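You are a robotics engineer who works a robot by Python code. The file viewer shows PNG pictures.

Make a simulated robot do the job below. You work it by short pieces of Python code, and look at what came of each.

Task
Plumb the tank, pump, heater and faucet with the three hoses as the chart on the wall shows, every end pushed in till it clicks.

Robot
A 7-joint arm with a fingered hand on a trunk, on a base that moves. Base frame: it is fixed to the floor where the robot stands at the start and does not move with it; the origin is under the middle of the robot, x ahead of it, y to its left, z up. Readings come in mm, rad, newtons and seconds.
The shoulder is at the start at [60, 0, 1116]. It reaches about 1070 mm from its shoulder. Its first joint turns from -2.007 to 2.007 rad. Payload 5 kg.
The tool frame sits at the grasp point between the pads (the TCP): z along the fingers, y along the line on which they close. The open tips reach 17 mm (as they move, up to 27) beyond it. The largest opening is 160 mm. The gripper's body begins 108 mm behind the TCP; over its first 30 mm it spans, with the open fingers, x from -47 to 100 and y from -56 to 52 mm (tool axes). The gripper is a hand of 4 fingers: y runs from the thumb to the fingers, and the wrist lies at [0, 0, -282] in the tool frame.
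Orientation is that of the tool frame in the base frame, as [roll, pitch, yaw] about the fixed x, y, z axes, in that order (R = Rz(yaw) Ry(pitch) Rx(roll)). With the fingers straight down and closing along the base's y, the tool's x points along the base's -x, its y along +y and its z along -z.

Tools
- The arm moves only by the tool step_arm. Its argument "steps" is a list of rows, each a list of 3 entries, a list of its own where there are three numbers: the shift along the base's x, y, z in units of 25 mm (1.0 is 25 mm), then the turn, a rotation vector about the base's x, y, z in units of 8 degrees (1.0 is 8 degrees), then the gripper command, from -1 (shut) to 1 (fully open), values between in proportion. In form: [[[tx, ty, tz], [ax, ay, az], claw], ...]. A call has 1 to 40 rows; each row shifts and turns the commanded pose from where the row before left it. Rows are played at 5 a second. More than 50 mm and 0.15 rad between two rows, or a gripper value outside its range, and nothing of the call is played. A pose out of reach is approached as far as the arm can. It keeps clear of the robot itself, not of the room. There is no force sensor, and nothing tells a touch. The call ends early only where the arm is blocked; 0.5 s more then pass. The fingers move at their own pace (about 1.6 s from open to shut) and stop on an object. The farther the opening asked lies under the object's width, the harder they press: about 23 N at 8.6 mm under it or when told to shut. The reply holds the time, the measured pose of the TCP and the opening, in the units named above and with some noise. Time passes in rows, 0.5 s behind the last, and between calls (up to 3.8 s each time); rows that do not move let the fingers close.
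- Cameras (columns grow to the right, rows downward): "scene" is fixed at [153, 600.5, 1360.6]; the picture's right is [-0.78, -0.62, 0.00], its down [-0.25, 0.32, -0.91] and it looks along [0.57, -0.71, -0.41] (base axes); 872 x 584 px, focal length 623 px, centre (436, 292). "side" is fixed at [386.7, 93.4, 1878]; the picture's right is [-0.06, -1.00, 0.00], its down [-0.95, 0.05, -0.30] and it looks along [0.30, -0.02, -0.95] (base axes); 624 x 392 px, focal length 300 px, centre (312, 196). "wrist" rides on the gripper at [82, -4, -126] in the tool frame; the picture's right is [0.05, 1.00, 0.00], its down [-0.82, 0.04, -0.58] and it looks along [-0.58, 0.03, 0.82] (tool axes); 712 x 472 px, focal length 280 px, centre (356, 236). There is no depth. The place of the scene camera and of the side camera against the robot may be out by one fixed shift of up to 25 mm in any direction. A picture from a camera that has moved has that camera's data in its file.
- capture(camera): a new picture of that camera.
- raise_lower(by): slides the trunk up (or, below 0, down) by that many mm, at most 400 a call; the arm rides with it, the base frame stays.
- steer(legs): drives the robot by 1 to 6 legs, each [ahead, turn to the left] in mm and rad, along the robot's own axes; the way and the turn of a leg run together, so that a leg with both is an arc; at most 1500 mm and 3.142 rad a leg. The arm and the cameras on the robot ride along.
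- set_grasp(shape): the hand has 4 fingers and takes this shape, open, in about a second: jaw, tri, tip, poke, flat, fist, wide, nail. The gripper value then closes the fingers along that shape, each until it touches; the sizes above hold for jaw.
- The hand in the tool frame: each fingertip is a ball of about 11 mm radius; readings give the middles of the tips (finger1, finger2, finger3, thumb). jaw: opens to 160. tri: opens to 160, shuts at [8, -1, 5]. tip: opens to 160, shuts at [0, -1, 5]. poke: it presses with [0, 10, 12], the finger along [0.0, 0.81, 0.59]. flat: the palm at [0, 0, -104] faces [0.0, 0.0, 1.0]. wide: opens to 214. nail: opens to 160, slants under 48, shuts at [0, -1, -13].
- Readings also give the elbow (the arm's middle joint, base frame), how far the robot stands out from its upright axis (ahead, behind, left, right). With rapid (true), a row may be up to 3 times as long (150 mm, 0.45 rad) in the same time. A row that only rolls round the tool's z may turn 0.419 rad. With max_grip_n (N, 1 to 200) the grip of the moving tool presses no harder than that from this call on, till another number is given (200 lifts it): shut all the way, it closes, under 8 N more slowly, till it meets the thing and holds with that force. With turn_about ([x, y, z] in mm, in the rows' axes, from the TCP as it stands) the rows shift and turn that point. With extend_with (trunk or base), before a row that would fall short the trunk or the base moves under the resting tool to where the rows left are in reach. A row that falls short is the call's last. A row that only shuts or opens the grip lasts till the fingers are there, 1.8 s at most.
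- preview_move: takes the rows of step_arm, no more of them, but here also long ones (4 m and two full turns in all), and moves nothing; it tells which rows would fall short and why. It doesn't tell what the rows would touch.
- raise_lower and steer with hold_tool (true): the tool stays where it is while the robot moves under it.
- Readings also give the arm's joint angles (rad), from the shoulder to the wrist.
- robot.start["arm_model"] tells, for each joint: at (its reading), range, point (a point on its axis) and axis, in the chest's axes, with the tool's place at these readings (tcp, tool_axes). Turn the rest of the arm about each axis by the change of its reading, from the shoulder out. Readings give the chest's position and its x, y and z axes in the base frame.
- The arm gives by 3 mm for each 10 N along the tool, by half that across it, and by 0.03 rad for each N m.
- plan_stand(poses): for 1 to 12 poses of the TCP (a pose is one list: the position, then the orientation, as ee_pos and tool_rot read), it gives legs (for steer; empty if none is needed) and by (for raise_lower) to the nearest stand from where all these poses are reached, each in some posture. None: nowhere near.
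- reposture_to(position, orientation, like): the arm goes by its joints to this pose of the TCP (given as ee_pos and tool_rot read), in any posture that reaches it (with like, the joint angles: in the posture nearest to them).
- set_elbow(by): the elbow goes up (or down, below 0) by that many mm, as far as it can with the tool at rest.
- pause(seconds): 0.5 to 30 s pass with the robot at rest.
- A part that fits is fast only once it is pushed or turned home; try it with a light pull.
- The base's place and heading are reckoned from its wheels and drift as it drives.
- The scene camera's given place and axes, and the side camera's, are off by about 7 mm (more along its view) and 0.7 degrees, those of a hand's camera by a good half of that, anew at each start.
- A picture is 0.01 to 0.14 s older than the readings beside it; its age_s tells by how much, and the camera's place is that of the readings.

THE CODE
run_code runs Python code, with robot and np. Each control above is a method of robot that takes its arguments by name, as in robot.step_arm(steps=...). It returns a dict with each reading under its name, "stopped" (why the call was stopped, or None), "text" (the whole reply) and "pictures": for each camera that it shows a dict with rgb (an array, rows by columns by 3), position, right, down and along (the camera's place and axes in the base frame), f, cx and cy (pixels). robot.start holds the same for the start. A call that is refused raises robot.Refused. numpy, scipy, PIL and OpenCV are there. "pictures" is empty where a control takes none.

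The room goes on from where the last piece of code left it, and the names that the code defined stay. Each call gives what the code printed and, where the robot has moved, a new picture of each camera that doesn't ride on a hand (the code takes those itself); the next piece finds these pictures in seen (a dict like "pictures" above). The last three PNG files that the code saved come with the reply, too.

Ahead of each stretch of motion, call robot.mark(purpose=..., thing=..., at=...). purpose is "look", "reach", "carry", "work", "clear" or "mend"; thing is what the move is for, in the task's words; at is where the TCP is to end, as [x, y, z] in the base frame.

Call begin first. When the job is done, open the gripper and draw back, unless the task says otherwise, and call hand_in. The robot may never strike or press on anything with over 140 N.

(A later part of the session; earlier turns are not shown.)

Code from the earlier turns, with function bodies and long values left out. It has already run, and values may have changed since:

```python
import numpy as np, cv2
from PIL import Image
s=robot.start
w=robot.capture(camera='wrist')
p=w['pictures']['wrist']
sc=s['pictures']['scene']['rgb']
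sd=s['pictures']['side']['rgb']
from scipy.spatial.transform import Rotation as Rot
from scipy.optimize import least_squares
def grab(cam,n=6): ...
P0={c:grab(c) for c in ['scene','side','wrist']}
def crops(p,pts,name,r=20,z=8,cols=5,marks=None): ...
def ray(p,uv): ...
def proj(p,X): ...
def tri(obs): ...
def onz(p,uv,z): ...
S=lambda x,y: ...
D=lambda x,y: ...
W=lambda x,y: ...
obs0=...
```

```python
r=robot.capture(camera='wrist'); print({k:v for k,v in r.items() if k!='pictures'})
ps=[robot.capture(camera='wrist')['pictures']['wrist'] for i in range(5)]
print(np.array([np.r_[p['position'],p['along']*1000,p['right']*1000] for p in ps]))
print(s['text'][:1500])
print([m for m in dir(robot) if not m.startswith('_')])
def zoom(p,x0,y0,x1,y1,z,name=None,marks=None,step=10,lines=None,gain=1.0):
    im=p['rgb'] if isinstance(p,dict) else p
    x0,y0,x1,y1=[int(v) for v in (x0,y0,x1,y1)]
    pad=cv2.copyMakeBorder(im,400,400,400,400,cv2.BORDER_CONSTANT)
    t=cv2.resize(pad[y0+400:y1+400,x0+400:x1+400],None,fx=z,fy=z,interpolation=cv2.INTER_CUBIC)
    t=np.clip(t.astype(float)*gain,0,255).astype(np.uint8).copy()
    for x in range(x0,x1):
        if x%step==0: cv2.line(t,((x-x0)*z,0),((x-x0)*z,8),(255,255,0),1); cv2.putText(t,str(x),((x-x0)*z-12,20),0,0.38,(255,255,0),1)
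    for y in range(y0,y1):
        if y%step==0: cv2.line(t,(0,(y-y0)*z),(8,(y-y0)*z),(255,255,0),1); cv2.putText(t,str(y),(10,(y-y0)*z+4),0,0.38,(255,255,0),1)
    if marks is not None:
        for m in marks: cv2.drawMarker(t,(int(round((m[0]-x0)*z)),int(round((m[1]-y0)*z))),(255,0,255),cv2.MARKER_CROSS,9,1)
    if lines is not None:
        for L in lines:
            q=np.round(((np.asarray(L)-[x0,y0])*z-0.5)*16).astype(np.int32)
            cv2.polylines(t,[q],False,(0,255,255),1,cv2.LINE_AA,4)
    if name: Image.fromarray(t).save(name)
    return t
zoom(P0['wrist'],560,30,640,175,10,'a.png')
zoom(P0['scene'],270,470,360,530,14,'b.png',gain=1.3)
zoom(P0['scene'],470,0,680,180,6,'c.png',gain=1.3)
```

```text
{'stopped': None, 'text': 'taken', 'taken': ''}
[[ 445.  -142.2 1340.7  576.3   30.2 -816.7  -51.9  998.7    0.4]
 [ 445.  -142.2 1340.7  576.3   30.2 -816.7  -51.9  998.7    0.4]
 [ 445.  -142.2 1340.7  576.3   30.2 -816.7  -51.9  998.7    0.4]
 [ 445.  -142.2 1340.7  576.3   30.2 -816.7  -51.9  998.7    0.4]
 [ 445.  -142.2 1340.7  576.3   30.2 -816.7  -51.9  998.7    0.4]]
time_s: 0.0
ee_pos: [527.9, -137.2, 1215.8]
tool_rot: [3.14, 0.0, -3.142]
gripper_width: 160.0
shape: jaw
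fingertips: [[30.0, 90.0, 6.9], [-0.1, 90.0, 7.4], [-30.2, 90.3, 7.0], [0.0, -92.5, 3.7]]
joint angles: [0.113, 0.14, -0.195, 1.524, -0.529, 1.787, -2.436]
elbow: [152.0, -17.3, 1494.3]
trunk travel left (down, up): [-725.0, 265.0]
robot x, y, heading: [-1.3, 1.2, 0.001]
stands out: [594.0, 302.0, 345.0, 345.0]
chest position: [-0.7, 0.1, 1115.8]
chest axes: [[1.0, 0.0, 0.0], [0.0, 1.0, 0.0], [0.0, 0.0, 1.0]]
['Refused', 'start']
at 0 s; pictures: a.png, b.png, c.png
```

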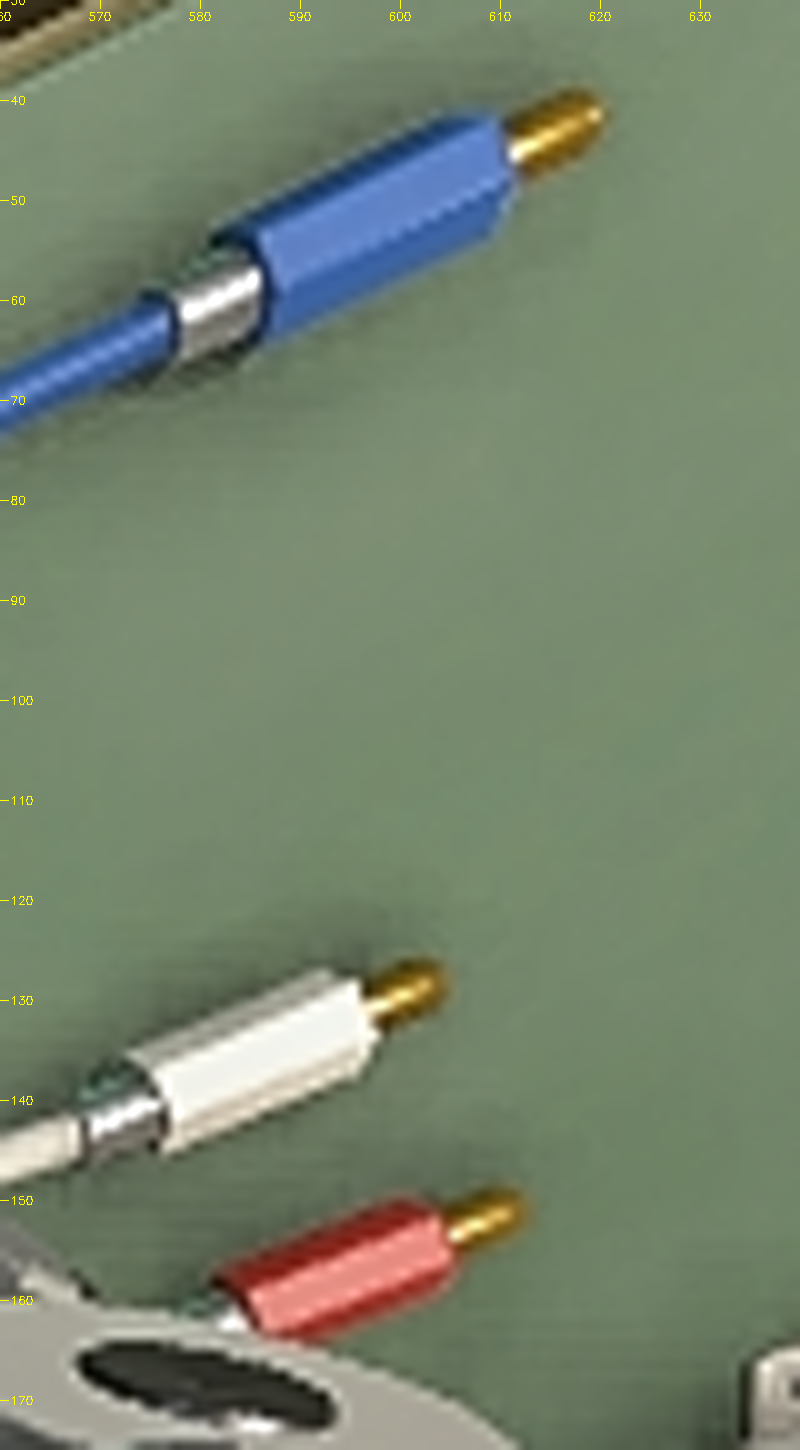

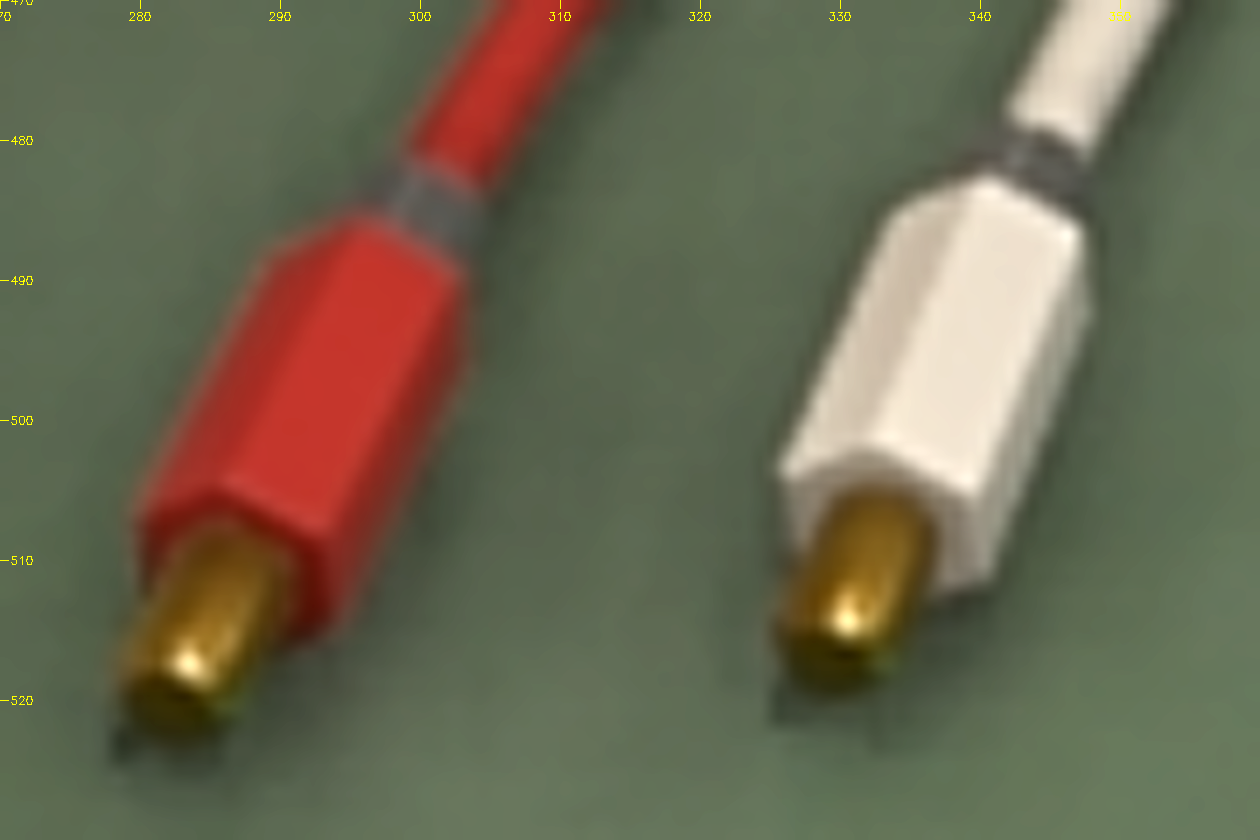

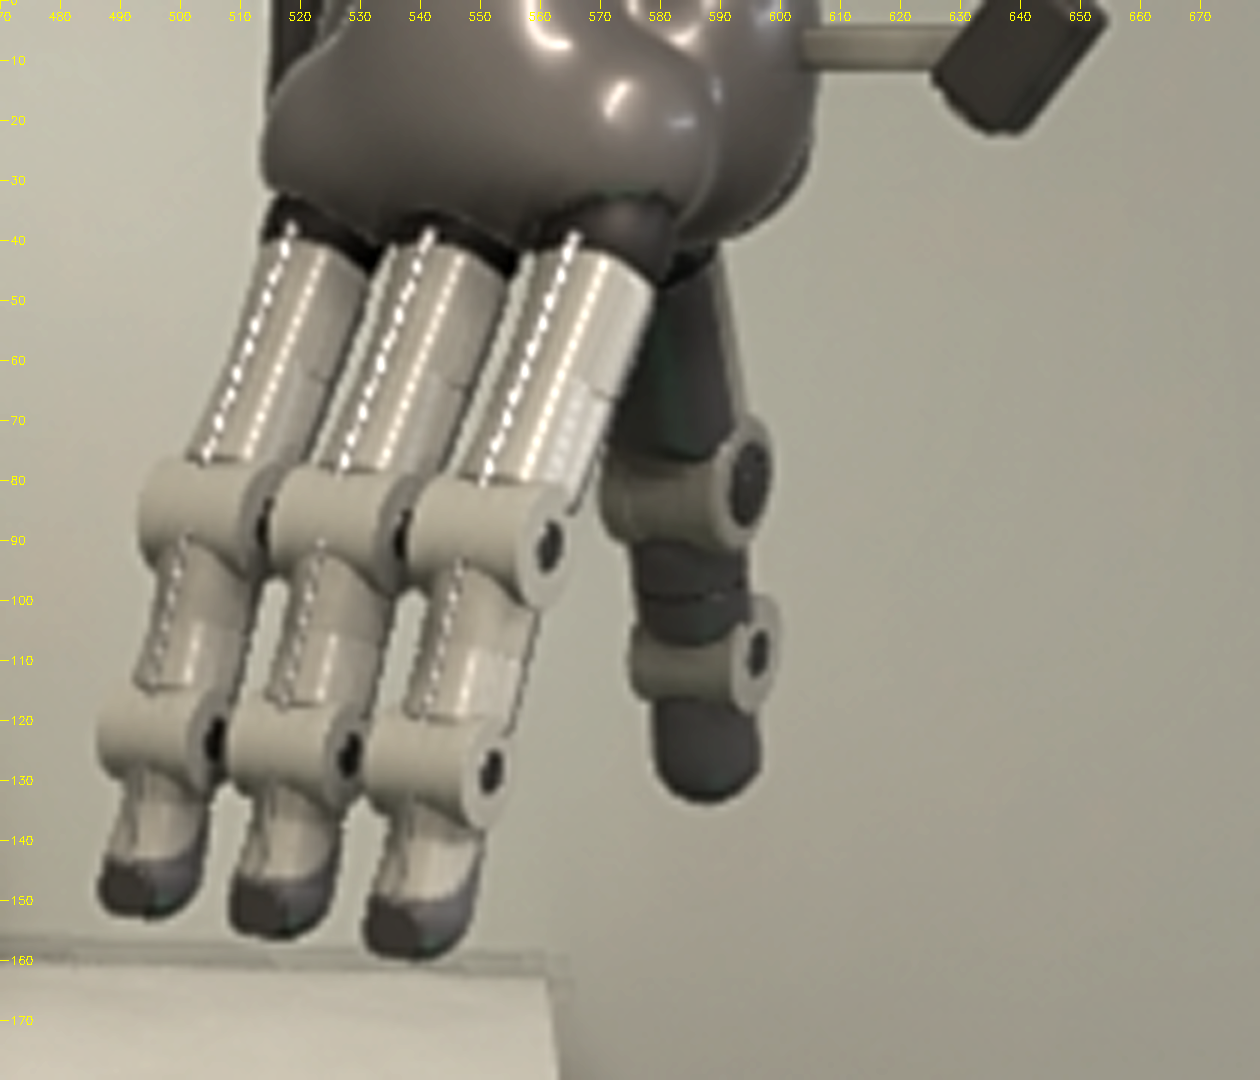

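```python
def pose_of(r):
    return np.array(r['ee_pos'],float), Rot.from_euler('xyz',r['tool_rot']).as_matrix()
def camR(p):
    M=np.stack([p['right'],p['down'],p['along']],1); U,_,Vt=np.linalg.svd(M); return U@Vt
t0,R0=pose_of(s)
cam_t=R0.T@(P0['wrist']['position']-t0); cam_R=R0.T@camR(P0['wrist'])
print(cam_t,cam_R)
def mk(p,pos,R):
    q=dict(p); q['position']=pos; q['right']=R[:,0]; q['down']=R[:,1]; q['along']=R[:,2]; return q
def adj(p,d):
    return mk(p,p['position']+d[:3],Rot.from_rotvec(d[3:6]).as_matrix()@camR(p))
def adjw(p,d,h=np.zeros(6)):
    R=camR(p); pos=p['position']+R@d[:3]; R=R@Rot.from_rotvec(d[3:6]).as_matrix()
    tcp=p['position']-camR(p)@cam_R.T@cam_t
    Rh=Rot.from_rotvec(h[3:6]).as_matrix()
    return mk(p,tcp+h[:3]+Rh@(pos-tcp),Rh@R)
obs0['tank']['wrist']=np.array([627.8,195.8]);obs0['hot']['wrist']=np.array([498.3,242.0]);obs0['pin']['wrist']=np.array([437.6,263.8]);obs0['pout']['wrist']=np.array([400.9,276.8]);obs0['fau']['wrist']=np.array([346.3,296.5])
obs0['tank']['scene']=np.array([214.5,480.6]);obs0['fau']['scene']=np.array([355.3,277.6]);obs0['pin']['scene']=np.array([318.2,331.2])
for k in ['s1','s4','s5','s6','s7','s8']: obs0[k]['wrist']=obs0[k]['wrist']+[0.1,0.6]
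ft=np.array(s['fingertips']); ftw=t0+ft@R0.T
ft_scene=np.array([[539.7,150.7],[517.5,147.3],[495.5,144],[587.8,124.5]])
names=list(obs0)
X0=np.array([tri([(P0[c],uv) for c,uv in obs0[k].items()])[0] for k in names])
def res(x):
    cs=dict(scene=adj(P0['scene'],x[0:6]),side=adj(P0['side'],x[6:12]),wrist=adjw(P0['wrist'],x[12:18]))
    sh=x[18:21]; X=x[21:].reshape(-1,3)
    r=[(x[0:3]-sh)/5,(x[6:9]-sh)/5,sh/12,x[3:6]/0.008,x[9:12]/0.008,x[12:15]/2.5,x[15:18]/0.005]
    for i,k in enumerate(names):
        for c,uv in obs0[k].items(): r.append((proj(cs[c],X[i])-uv)/(0.3 if i<6 else 0.5 if i<14 else 1.0))
    r.append((proj(cs['scene'],ftw)-ft_scene).ravel()/1.0)
    r.append((X[:6,2]-X[:6,2].mean())/0.3); r.append((X[6:14,2]-X[6:14,2].mean())/0.6)
    return np.concatenate(r)
sol=least_squares(res,np.r_[np.zeros(21),X0.ravel()],x_scale='jac')
x=sol.x; print(sol.cost, x[:21].reshape(-1,3))
cov=np.linalg.inv(sol.jac.T@sol.jac); sd_=np.sqrt(np.diag(cov))
LM={k:x[21:].reshape(-1,3)[i] for i,k in enumerate(names)}
dS,dD,dW=x[0:6],x[6:12],x[12:18]
pp=np.array([LM[k] for k in names[:6]])
uu=pp[-1]-pp[0]; uu[2]=0; uu/=np.linalg.norm(uu); nn=np.array([-uu[1],uu[0],0]); print('n angle',np.degrees(np.arctan2(nn[1],nn[0])))
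B=np.stack([uu,nn,[0,0,1]],1) # bench (u,n,z)->base
for i,k in enumerate(names): print(k,LM[k],B.T@LM[k],sd_[21+3*i:24+3*i])
C0=dict(scene=adj(P0['scene'],dS),side=adj(P0['side'],dD),wrist=adjw(P0['wrist'],dW))
print(proj(C0['scene'],ftw)-ft_scene)
def T(**o):
    X,e=tri([(C0[c],uv) for c,uv in o.items()]); return B.T@X,np.array(e).ravel()
print('tank top FL',T(scene=S(402,746),side=D(180,748)))
print('tank top FR',T(scene=S(620,510),side=D(380,632)))
print('heater top FL',T(scene=S(657,522),side=D(428,612)))
print('heater top FR',T(scene=S(815,345),side=D(638,488)))
print('pump top FL',T(scene=S(858,383),side=D(698,478),wrist=W(940,587)))
print('pump top FR',T(scene=S(951,263),side=D(886,368),wrist=W(778,608)))
print('fau top FL',T(scene=S(972,232),side=D(944,325),wrist=W(735,632)))
print('fau top FR',T(scene=S(1018,178),side=D(1053,262),wrist=W(653,650)))
print('spout',T(scene=S(961,118),side=D(997,235),wrist=W(700,690)))
print('spouttop',T(scene=S(945,72),wrist=W(705,722)))
print('rack back top',T(scene=S(950,155),side=D(1070,165),wrist=W(636,688)))
print('rack front top',T(scene=S(1415,180),wrist=W(447,508)))
print('rack front bot',T(scene=S(1408,306),wrist=W(485,452)))
print('rack foot',T(scene=S(1302,300),wrist=W(535,495)))
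zt=LM['s1'][2]-3
for nm,c,uv in [('corner','side',D(440,1182)),('edge','side',D(970,825)),('edge','wrist',W(430,437)),('edge','wrist',W(1260,3)),('bL tip','wrist',(620.5,41)),('bL front','wrist',(609,46.8)),('bL rear','wrist',(584,58.3)),('bL fer','wrist',(576,62))]:
    print(nm,B.T@onz(C0[c],uv,zt+(8 if nm[0]=='b' else 0)))
```

```text
[  82.898   -4.835 -124.908] [[ 0.052 -0.816 -0.576]
 [ 0.999  0.043  0.029]
 [ 0.001 -0.577  0.817]]
11.360146064126514 [[-17.416  -6.374   0.376]
 [  0.006   0.005   0.005]
 [-18.002  -2.685   4.003]
 [  0.004  -0.     -0.003]
 [  0.44    0.026   1.999]
 [  0.001  -0.002   0.001]
 [-16.295  -4.168   2.015]]
n angle 29.985746937148836
tank [644.332 338.161 903.026] [ 29.129 727.096 903.026] [3.066 4.156 3.721]
cold [713.124 219.157 902.883] [166.585 727.204 902.883] [3.253 3.565 3.704]
hot [753.562 149.163 902.942] [247.421 727.247 902.942] [3.331 3.268 3.69 ]
pin [814.057  43.777 902.943] [368.936 726.974 902.943] [3.689 3.076 3.7  ]
pout [854.747 -26.214 902.974] [449.894 727.238 902.974] [4.005 3.108 3.711]
fau [ 920.497 -140.445  902.984] [581.697 727.096 902.984] [4.623 3.442 3.729]
s1 [610.214 381.639 855.508] [-25.581 719.274 855.508] [3.167 4.495 4.217]
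s2 [664.254 286.87  855.605] [ 83.512 718.717 855.605] [3.323 3.944 4.21 ]
s3 [693.439 235.956 855.638] [142.197 718.549 855.638] [3.416 3.717 4.203]
s4 [758.003 124.053 855.697] [271.39  718.544 855.697] [3.54  3.287 4.154]
s5 [794.399  60.325 855.74 ] [344.778 718.218 855.74 ] [3.768 3.189 4.165]
s6 [859.071 -52.133 855.731] [474.506 718.029 855.731] [4.286 3.274 4.191]
s7 [ 895.642 -115.189  855.816] [547.399 718.19  855.816] [4.633 3.47  4.207]
s8 [ 930.552 -175.607  855.392] [617.178 718.231 855.392] [4.994 3.749 4.222]
bL [444.789 201.273 863.67 ] [ 47.966 485.846 863.67 ] [2.556 3.395 3.795]
wL [558.984 244.564 862.849] [ 67.542 606.393 862.849] [2.799 3.666 4.009]
rL [594.32  279.438 862.743] [ 54.997 654.429 862.743] [2.998 3.884 4.126]
bR [ 724.548 -282.262  865.705] [606.599 486.498 865.705] [4.246 4.612 4.701]
wR [ 840.67  -237.845  863.205] [626.163 609.275 863.205] [5.071 4.417 4.882]
rR [ 875.165 -205.713  863.894] [615.572 655.212 863.894] [5.319 4.284 4.922]
[[-0.278 -0.117]
 [-0.186  0.371]
 [ 0.612  0.186]
 [-0.272 -0.201]]
tank top FL (array([ -36.536,  731.394, 1018.425]), array([ 1.858,  0.4  , -0.436, -0.332]))
tank top FR (array([  99.306,  727.814, 1022.057]), array([ 1.533,  0.388, -0.412, -0.365]))
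heater top FL (array([130.972, 732.143, 998.539]), array([ 1.026,  0.256, -0.278, -0.256]))
heater top FR (array([ 285.642,  728.143, 1002.831]), array([ 0.168,  0.045, -0.051, -0.052]))
pump top FL (array([329.984, 730.872, 974.452]), array([-3.002, -7.702, -0.791, -1.861, -1.516, -9.843]))
pump top FR (array([483.736, 727.192, 963.002]), array([ 0.406, -0.116, -0.251, -0.205, -0.138, -0.257]))
fau top FL (array([534.957, 732.158, 964.938]), array([-0.736, -1.964, -0.524, -0.266, -0.781, -2.271]))
fau top FR (array([629.721, 729.657, 961.505]), array([-0.241, -0.16 , -0.2  ,  0.194, -0.431,  0.07 ]))
spout (array([ 580.869,  746.814, 1014.7  ]), array([ 0.679,  0.4  , -0.419, -0.061, -0.347,  0.538]))
spouttop (array([ 578.367,  754.909, 1043.748]), array([0.131, 0.212, 0.035, 0.247]))
rack back top (array([692.96 , 792.838, 951.25 ]), array([ 0.446,  0.109, -0.874,  0.151, -1.074,  0.507]))
rack front top (array([698.151, 485.113, 950.058]), array([-0.702, -0.465, -0.289, -0.876]))
rack front bot (array([692.301, 485.731, 863.118]), array([-0.507, -0.282, -0.205, -0.539]))
rack foot (array([678.929, 553.236, 867.501]), array([0.373, 0.257, 0.126, 0.404]))
corner [-56.756 445.66  852.508]
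edge [371.449 446.15  852.508]
edge [738.336 450.934 852.508]
edge [  1.618 446.192 852.508]
bL tip [ 17.178 486.838 860.508]
bL front [ 31.471 487.087 860.508]
bL rear [ 63.49  486.149 860.508]
bL fer [ 74.011 485.868 860.508]
at 0 s; pictures: none, as the robot has not moved
```

```python
robot.mark(purpose='reach',thing='white hose, pump end',at=[835,-230,865])
r=robot.set_grasp(shape='tip')
print(r['text'])
Pw=grab('wrist',3); Ps=grab('scene',3)
zoom(Ps,440,0,680,200,5,'a.png',gain=1.3)
zoom(Pw,0,0,712,472,2,'b.png',step=50)
```

```text
time_s: 0.9
ee_pos: [527.9, -137.2, 1215.8]
tool_rot: [3.14, 0.0, -3.142]
gripper_width: 160.0
shape: tip
fingertips: [[29.1, 118.3, -8.7], [-0.1, 90.0, 7.4], [-30.1, 118.1, -8.5], [0.1, -93.1, 4.3]]
joint angles: [0.113, 0.14, -0.195, 1.524, -0.529, 1.787, -2.436]
elbow: [152.0, -17.3, 1494.3]
trunk travel left (down, up): [-725.0, 265.0]
robot x, y, heading: [-1.3, 1.2, 0.001]
stands out: [594.0, 302.0, 345.0, 345.0]
chest position: [-0.6, 0.1, 1115.8]
chest axes: [[1.0, 0.0, -0.0001], [0.0, 1.0, 0.0], [0.0001, 0.0, 1.0]]
at 1 s; pictures: scene, side, a.png, b.png
```

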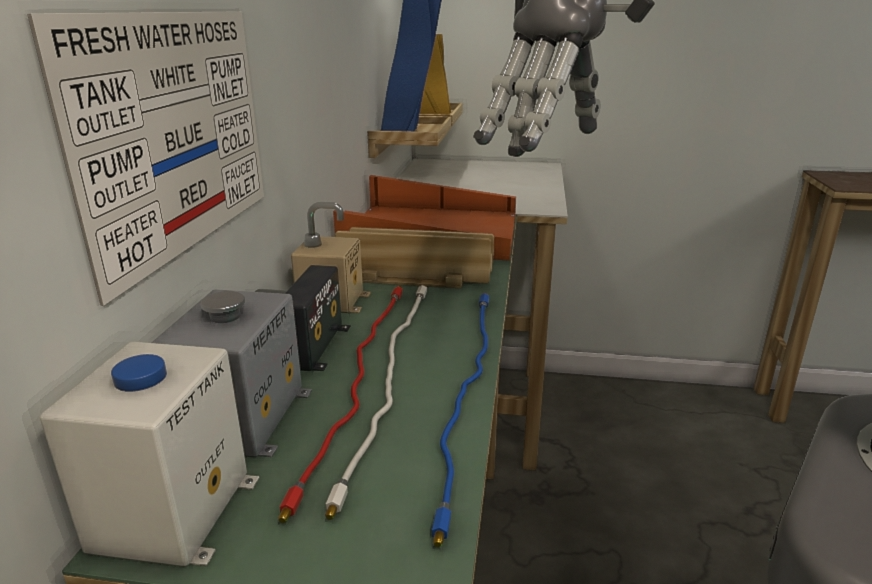

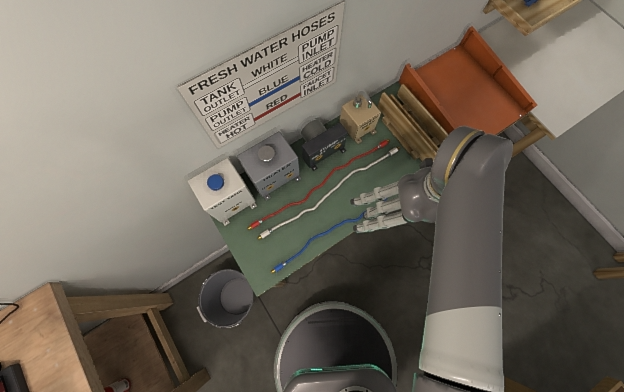

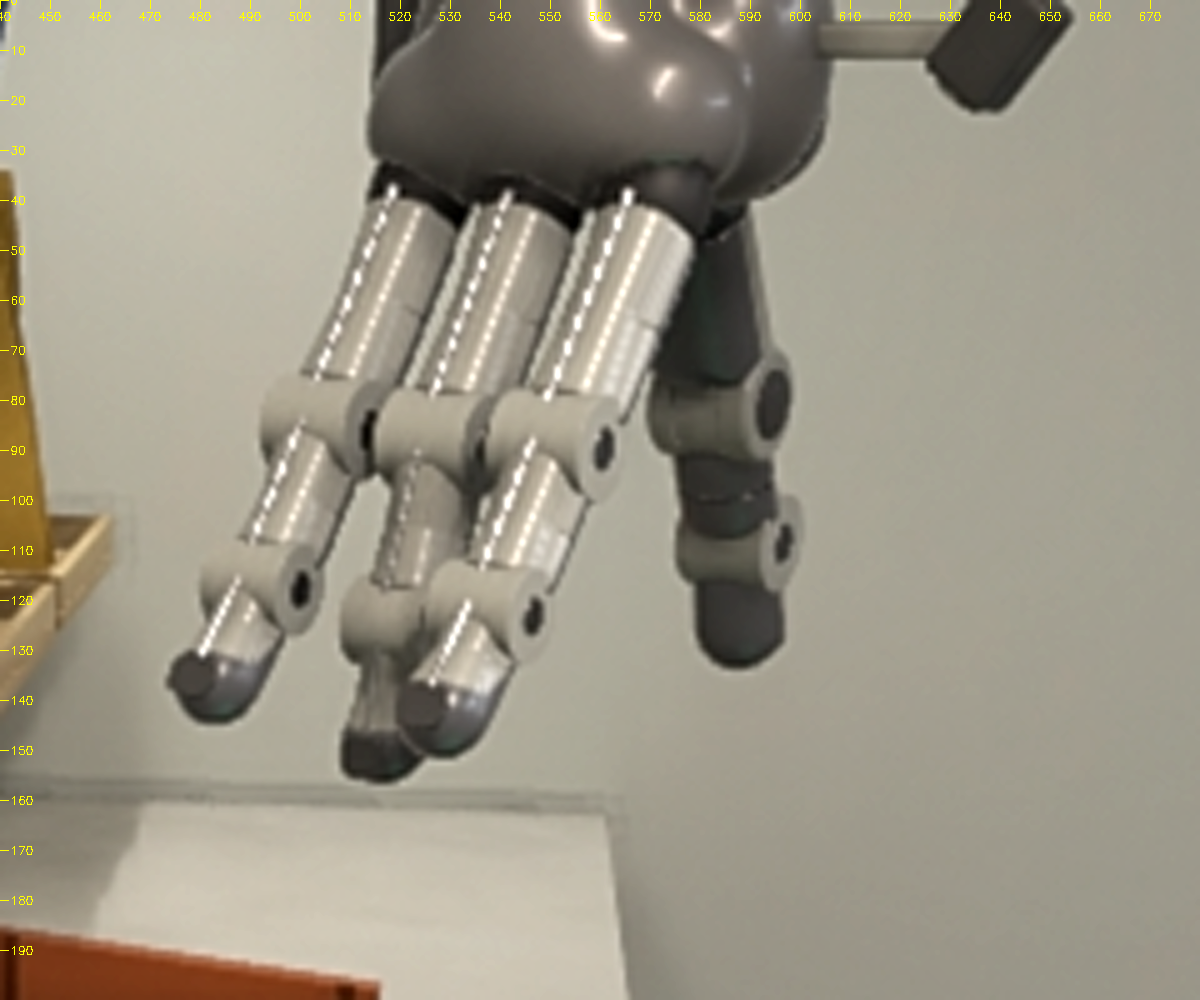

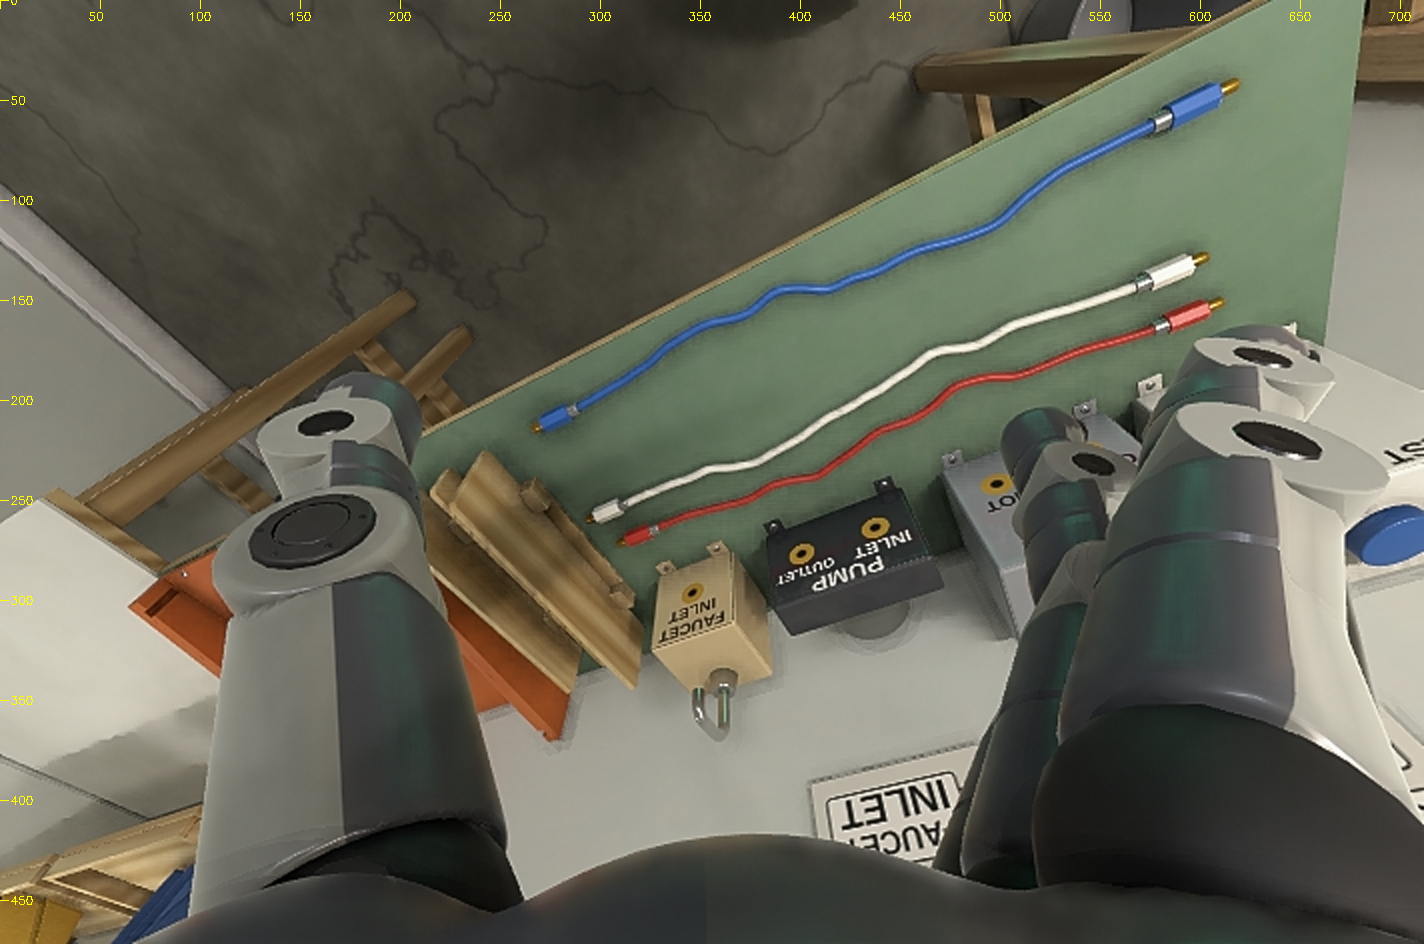

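```python
ZT=853.0
def rect(p,z,u0=-80,u1=760,n0=400,n1=800,k=2.0,name=None,grid=50):
    U,N=np.meshgrid(np.arange(u0,u1,1/k)+0.5/k,np.arange(n1,n0,-1/k)-0.5/k)
    X=np.stack([U,N,np.full_like(U,z)],-1)@B.T
    uv=proj(p,X).astype(np.float32)-0.5
    im=cv2.remap(p['rgb'],uv[...,0],uv[...,1],cv2.INTER_CUBIC).copy()
    im[((X-p['position'])@p['along'])<=0]=0
    for u in range(int(np.ceil(u0/grid))*grid,int(u1),grid):
        cv2.putText(im,str(u),(int((u-u0)*k)-10,12),0,0.4,(255,255,0),1)
        for n in range(int(np.ceil(n0/grid))*grid,int(n1),grid): cv2.drawMarker(im,(int((u-u0)*k),int((n1-n)*k)),(255,255,0),cv2.MARKER_CROSS,5,1)
    for n in range(int(np.ceil(n0/grid))*grid,int(n1),grid): cv2.putText(im,str(n),(2,int((n1-n)*k)+4),0,0.4,(255,255,0),1)
    if name: Image.fromarray(im).save(name)
    return im
Cw=adjw(Pw,dW)
Image.fromarray(np.vstack([rect(Cw,ZT+6),rect(C0['scene'],ZT+6)])).save('a.png')
AM=s['arm_model']; q0=np.array(AM['at']); JP=np.array(AM['point']); JA=np.array(AM['axis']); JA/=np.linalg.norm(JA,axis=1)[:,None]; JR=np.array(AM['range'])
TA=np.array(AM['tool_axes']).T
def fk(q,chest=np.array([-0.7,0.1,1115.8]),pts=False):
    R=np.eye(3);t=np.zeros(3);P=[]
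    for i in range(7):
        P.append(R@JP[i]+t+chest)
        Ri=Rot.from_rotvec(JA[i]*(q[i]-q0[i])).as_matrix()
        t=t+R@(JP[i]-Ri@JP[i]);R=R@Ri
    if pts: return np.array(P)
    return R@np.array(AM['tcp'])+t+chest,R@TA
def ik(p,R,q,it=30):
    q=np.array(q,float)
    def err(q):
        a,b=fk(q);return np.r_[(p-a)/300,Rot.from_matrix(R@b.T).as_rotvec()]
    for _ in range(it):
        e=err(q)
        if np.linalg.norm(e)<1e-4:break
        J=np.array([(e-err(q+1e-5*np.eye(7)[i]))/1e-5 for i in range(7)]).T
        dq=J.T@np.linalg.solve(J@J.T+1e-4*np.eye(6),e); dq*=min(1,0.3/np.abs(dq).max())
        q=np.clip(q+dq,JR[:,0],JR[:,1])
    return q,np.linalg.norm(err(q))
Z=np.array([0,0,1.])
def handR(ang,th,cfg,roll=0,pitch=0):
    """ang: plug heading in the bench (deg from +u, 90=+n); th: tilt; roll>0 raises the spare fingers"""
    a=B@np.array([np.cos(np.radians(ang)),np.sin(np.radians(ang)),0]); t=np.radians(th)
    x=a*np.cos(t)+Z*np.sin(t); z=a*np.sin(t)-Z*np.cos(t)
    if cfg=='b': x=-x
    R=np.stack([x,np.cross(z,x),z],1)
    sg=1 if cfg=='b' else -1
    return Rot.from_rotvec(a*np.radians(roll)*sg).as_matrix()@R
bb=lambda u,n,z:B@np.array([u,n,z],float)
plan=[('WR',bb(618,609,873),handR(0,20,'f',3)),('pin',bb(369,703,913),handR(90,20,'f',25)),
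('RL',bb(63,654,873),handR(180,32,'b',2)),('hot',bb(247,703,913),handR(90,32,'b',5)),
('WL',bb(75,606,873),handR(180,25,'b',2)),('tank',bb(29,703,913),handR(90,25,'b',2)),
('BL',bb(56,486,873),handR(180,42,'b',2)),('cold',bb(167,703,913),handR(90,42,'b',15)),
('BR',bb(598,486,873),handR(0,42,'f',2)),('pout',bb(450,703,913),handR(90,42,'f',5)),
('RR',bb(607,655,873),handR(0,32,'f',2)),('fau',bb(582,703,913),handR(90,32,'f',30))]
q=q0.copy();p,R=fk(q)
for nm,p1,R1 in plan:
    rv=Rot.from_matrix(R1@R.T).as_rotvec(); mx=0
    for f in np.linspace(0,1,15)[1:]:
        q,e=ik(p+(p1-p)*f,Rot.from_rotvec(rv*f).as_matrix()@R,q); mx=max(mx,e)
    p,R=p1,R1
    print(nm,q,round(mx,4),'elbow',B.T@fk(q,pts=True)[3],'wrist',B.T@fk(q,pts=True)[5])
```

```text
WR [ 0.459  1.273  0.81   0.753 -1.574  1.473 -3.002] 0.9219 elbow [ 327.954  284.792 1203.465] wrist [ 521.659  622.776 1137.463]
pin [ 0.381  0.85   0.751  1.596 -1.57   0.858 -3.002] 1.4885 elbow [ 256.232  263.955 1349.607] wrist [ 257.136  606.693 1153.032]
RL [ 0.496  1.593  1.586  1.444 -1.569  1.663 -3.002] 1.4752 elbow [ 338.164  287.795 1107.945] wrist [ 212.388  662.331 1111.796]
hot [ 0.809  1.57   1.651  1.764 -2.095  1.309 -1.445] 0.1344 elbow [ 396.05   181.211 1119.512] wrist [ 267.819  553.603 1151.035]
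WL [ 0.594  1.496  1.531  1.651 -1.574  1.601 -3.002] 0.1328 elbow [ 358.985  256.136 1143.167] wrist [ 194.156  614.911 1128.211]
tank [ 0.429  1.407  1.571  1.842 -2.166  1.463 -1.035] 0.0 elbow [ 317.539  304.906 1179.038] wrist [  37.906  583.833 1168.212]
BL [ 0.936  1.748  1.603  1.985 -1.537  1.595 -3.002] 0.1304 elbow [ 403.725  133.193 1048.907] wrist [ 244.611  493.308 1082.243]
cold [ 0.841  1.801  1.723  1.957 -2.295  1.241 -1.221] 0.0279 elbow [ 391.478  167.305 1033.675] wrist [ 221.184  514.377 1115.241]
BR [ 0.64   0.901  0.628  1.664 -1.949  1.084 -3.002] 0.0284 elbow [ 317.01   200.575 1331.062] wrist [ 409.493  493.313 1082.339]
pout [ 0.414  0.807  0.318  1.547 -2.268 -0.351 -2.995] 0.0074 elbow [ 268.21   242.033 1356.485] wrist [ 431.739  514.49  1121.67 ]
RR [-0.271  1.366 -1.062  0.82  -2.193 -1.105 -0.5  ] 0.0001 elbow [ 158.526  413.309 1175.684] wrist [ 457.738  663.335 1111.878]
fau [ 0.095  0.901 -0.15   1.327 -2.493 -0.233 -2.869] 0.0001 elbow [ 224.23   314.735 1325.51 ] wrist [ 462.478  553.726 1120.001]
at 1 s; pictures: a.png
```

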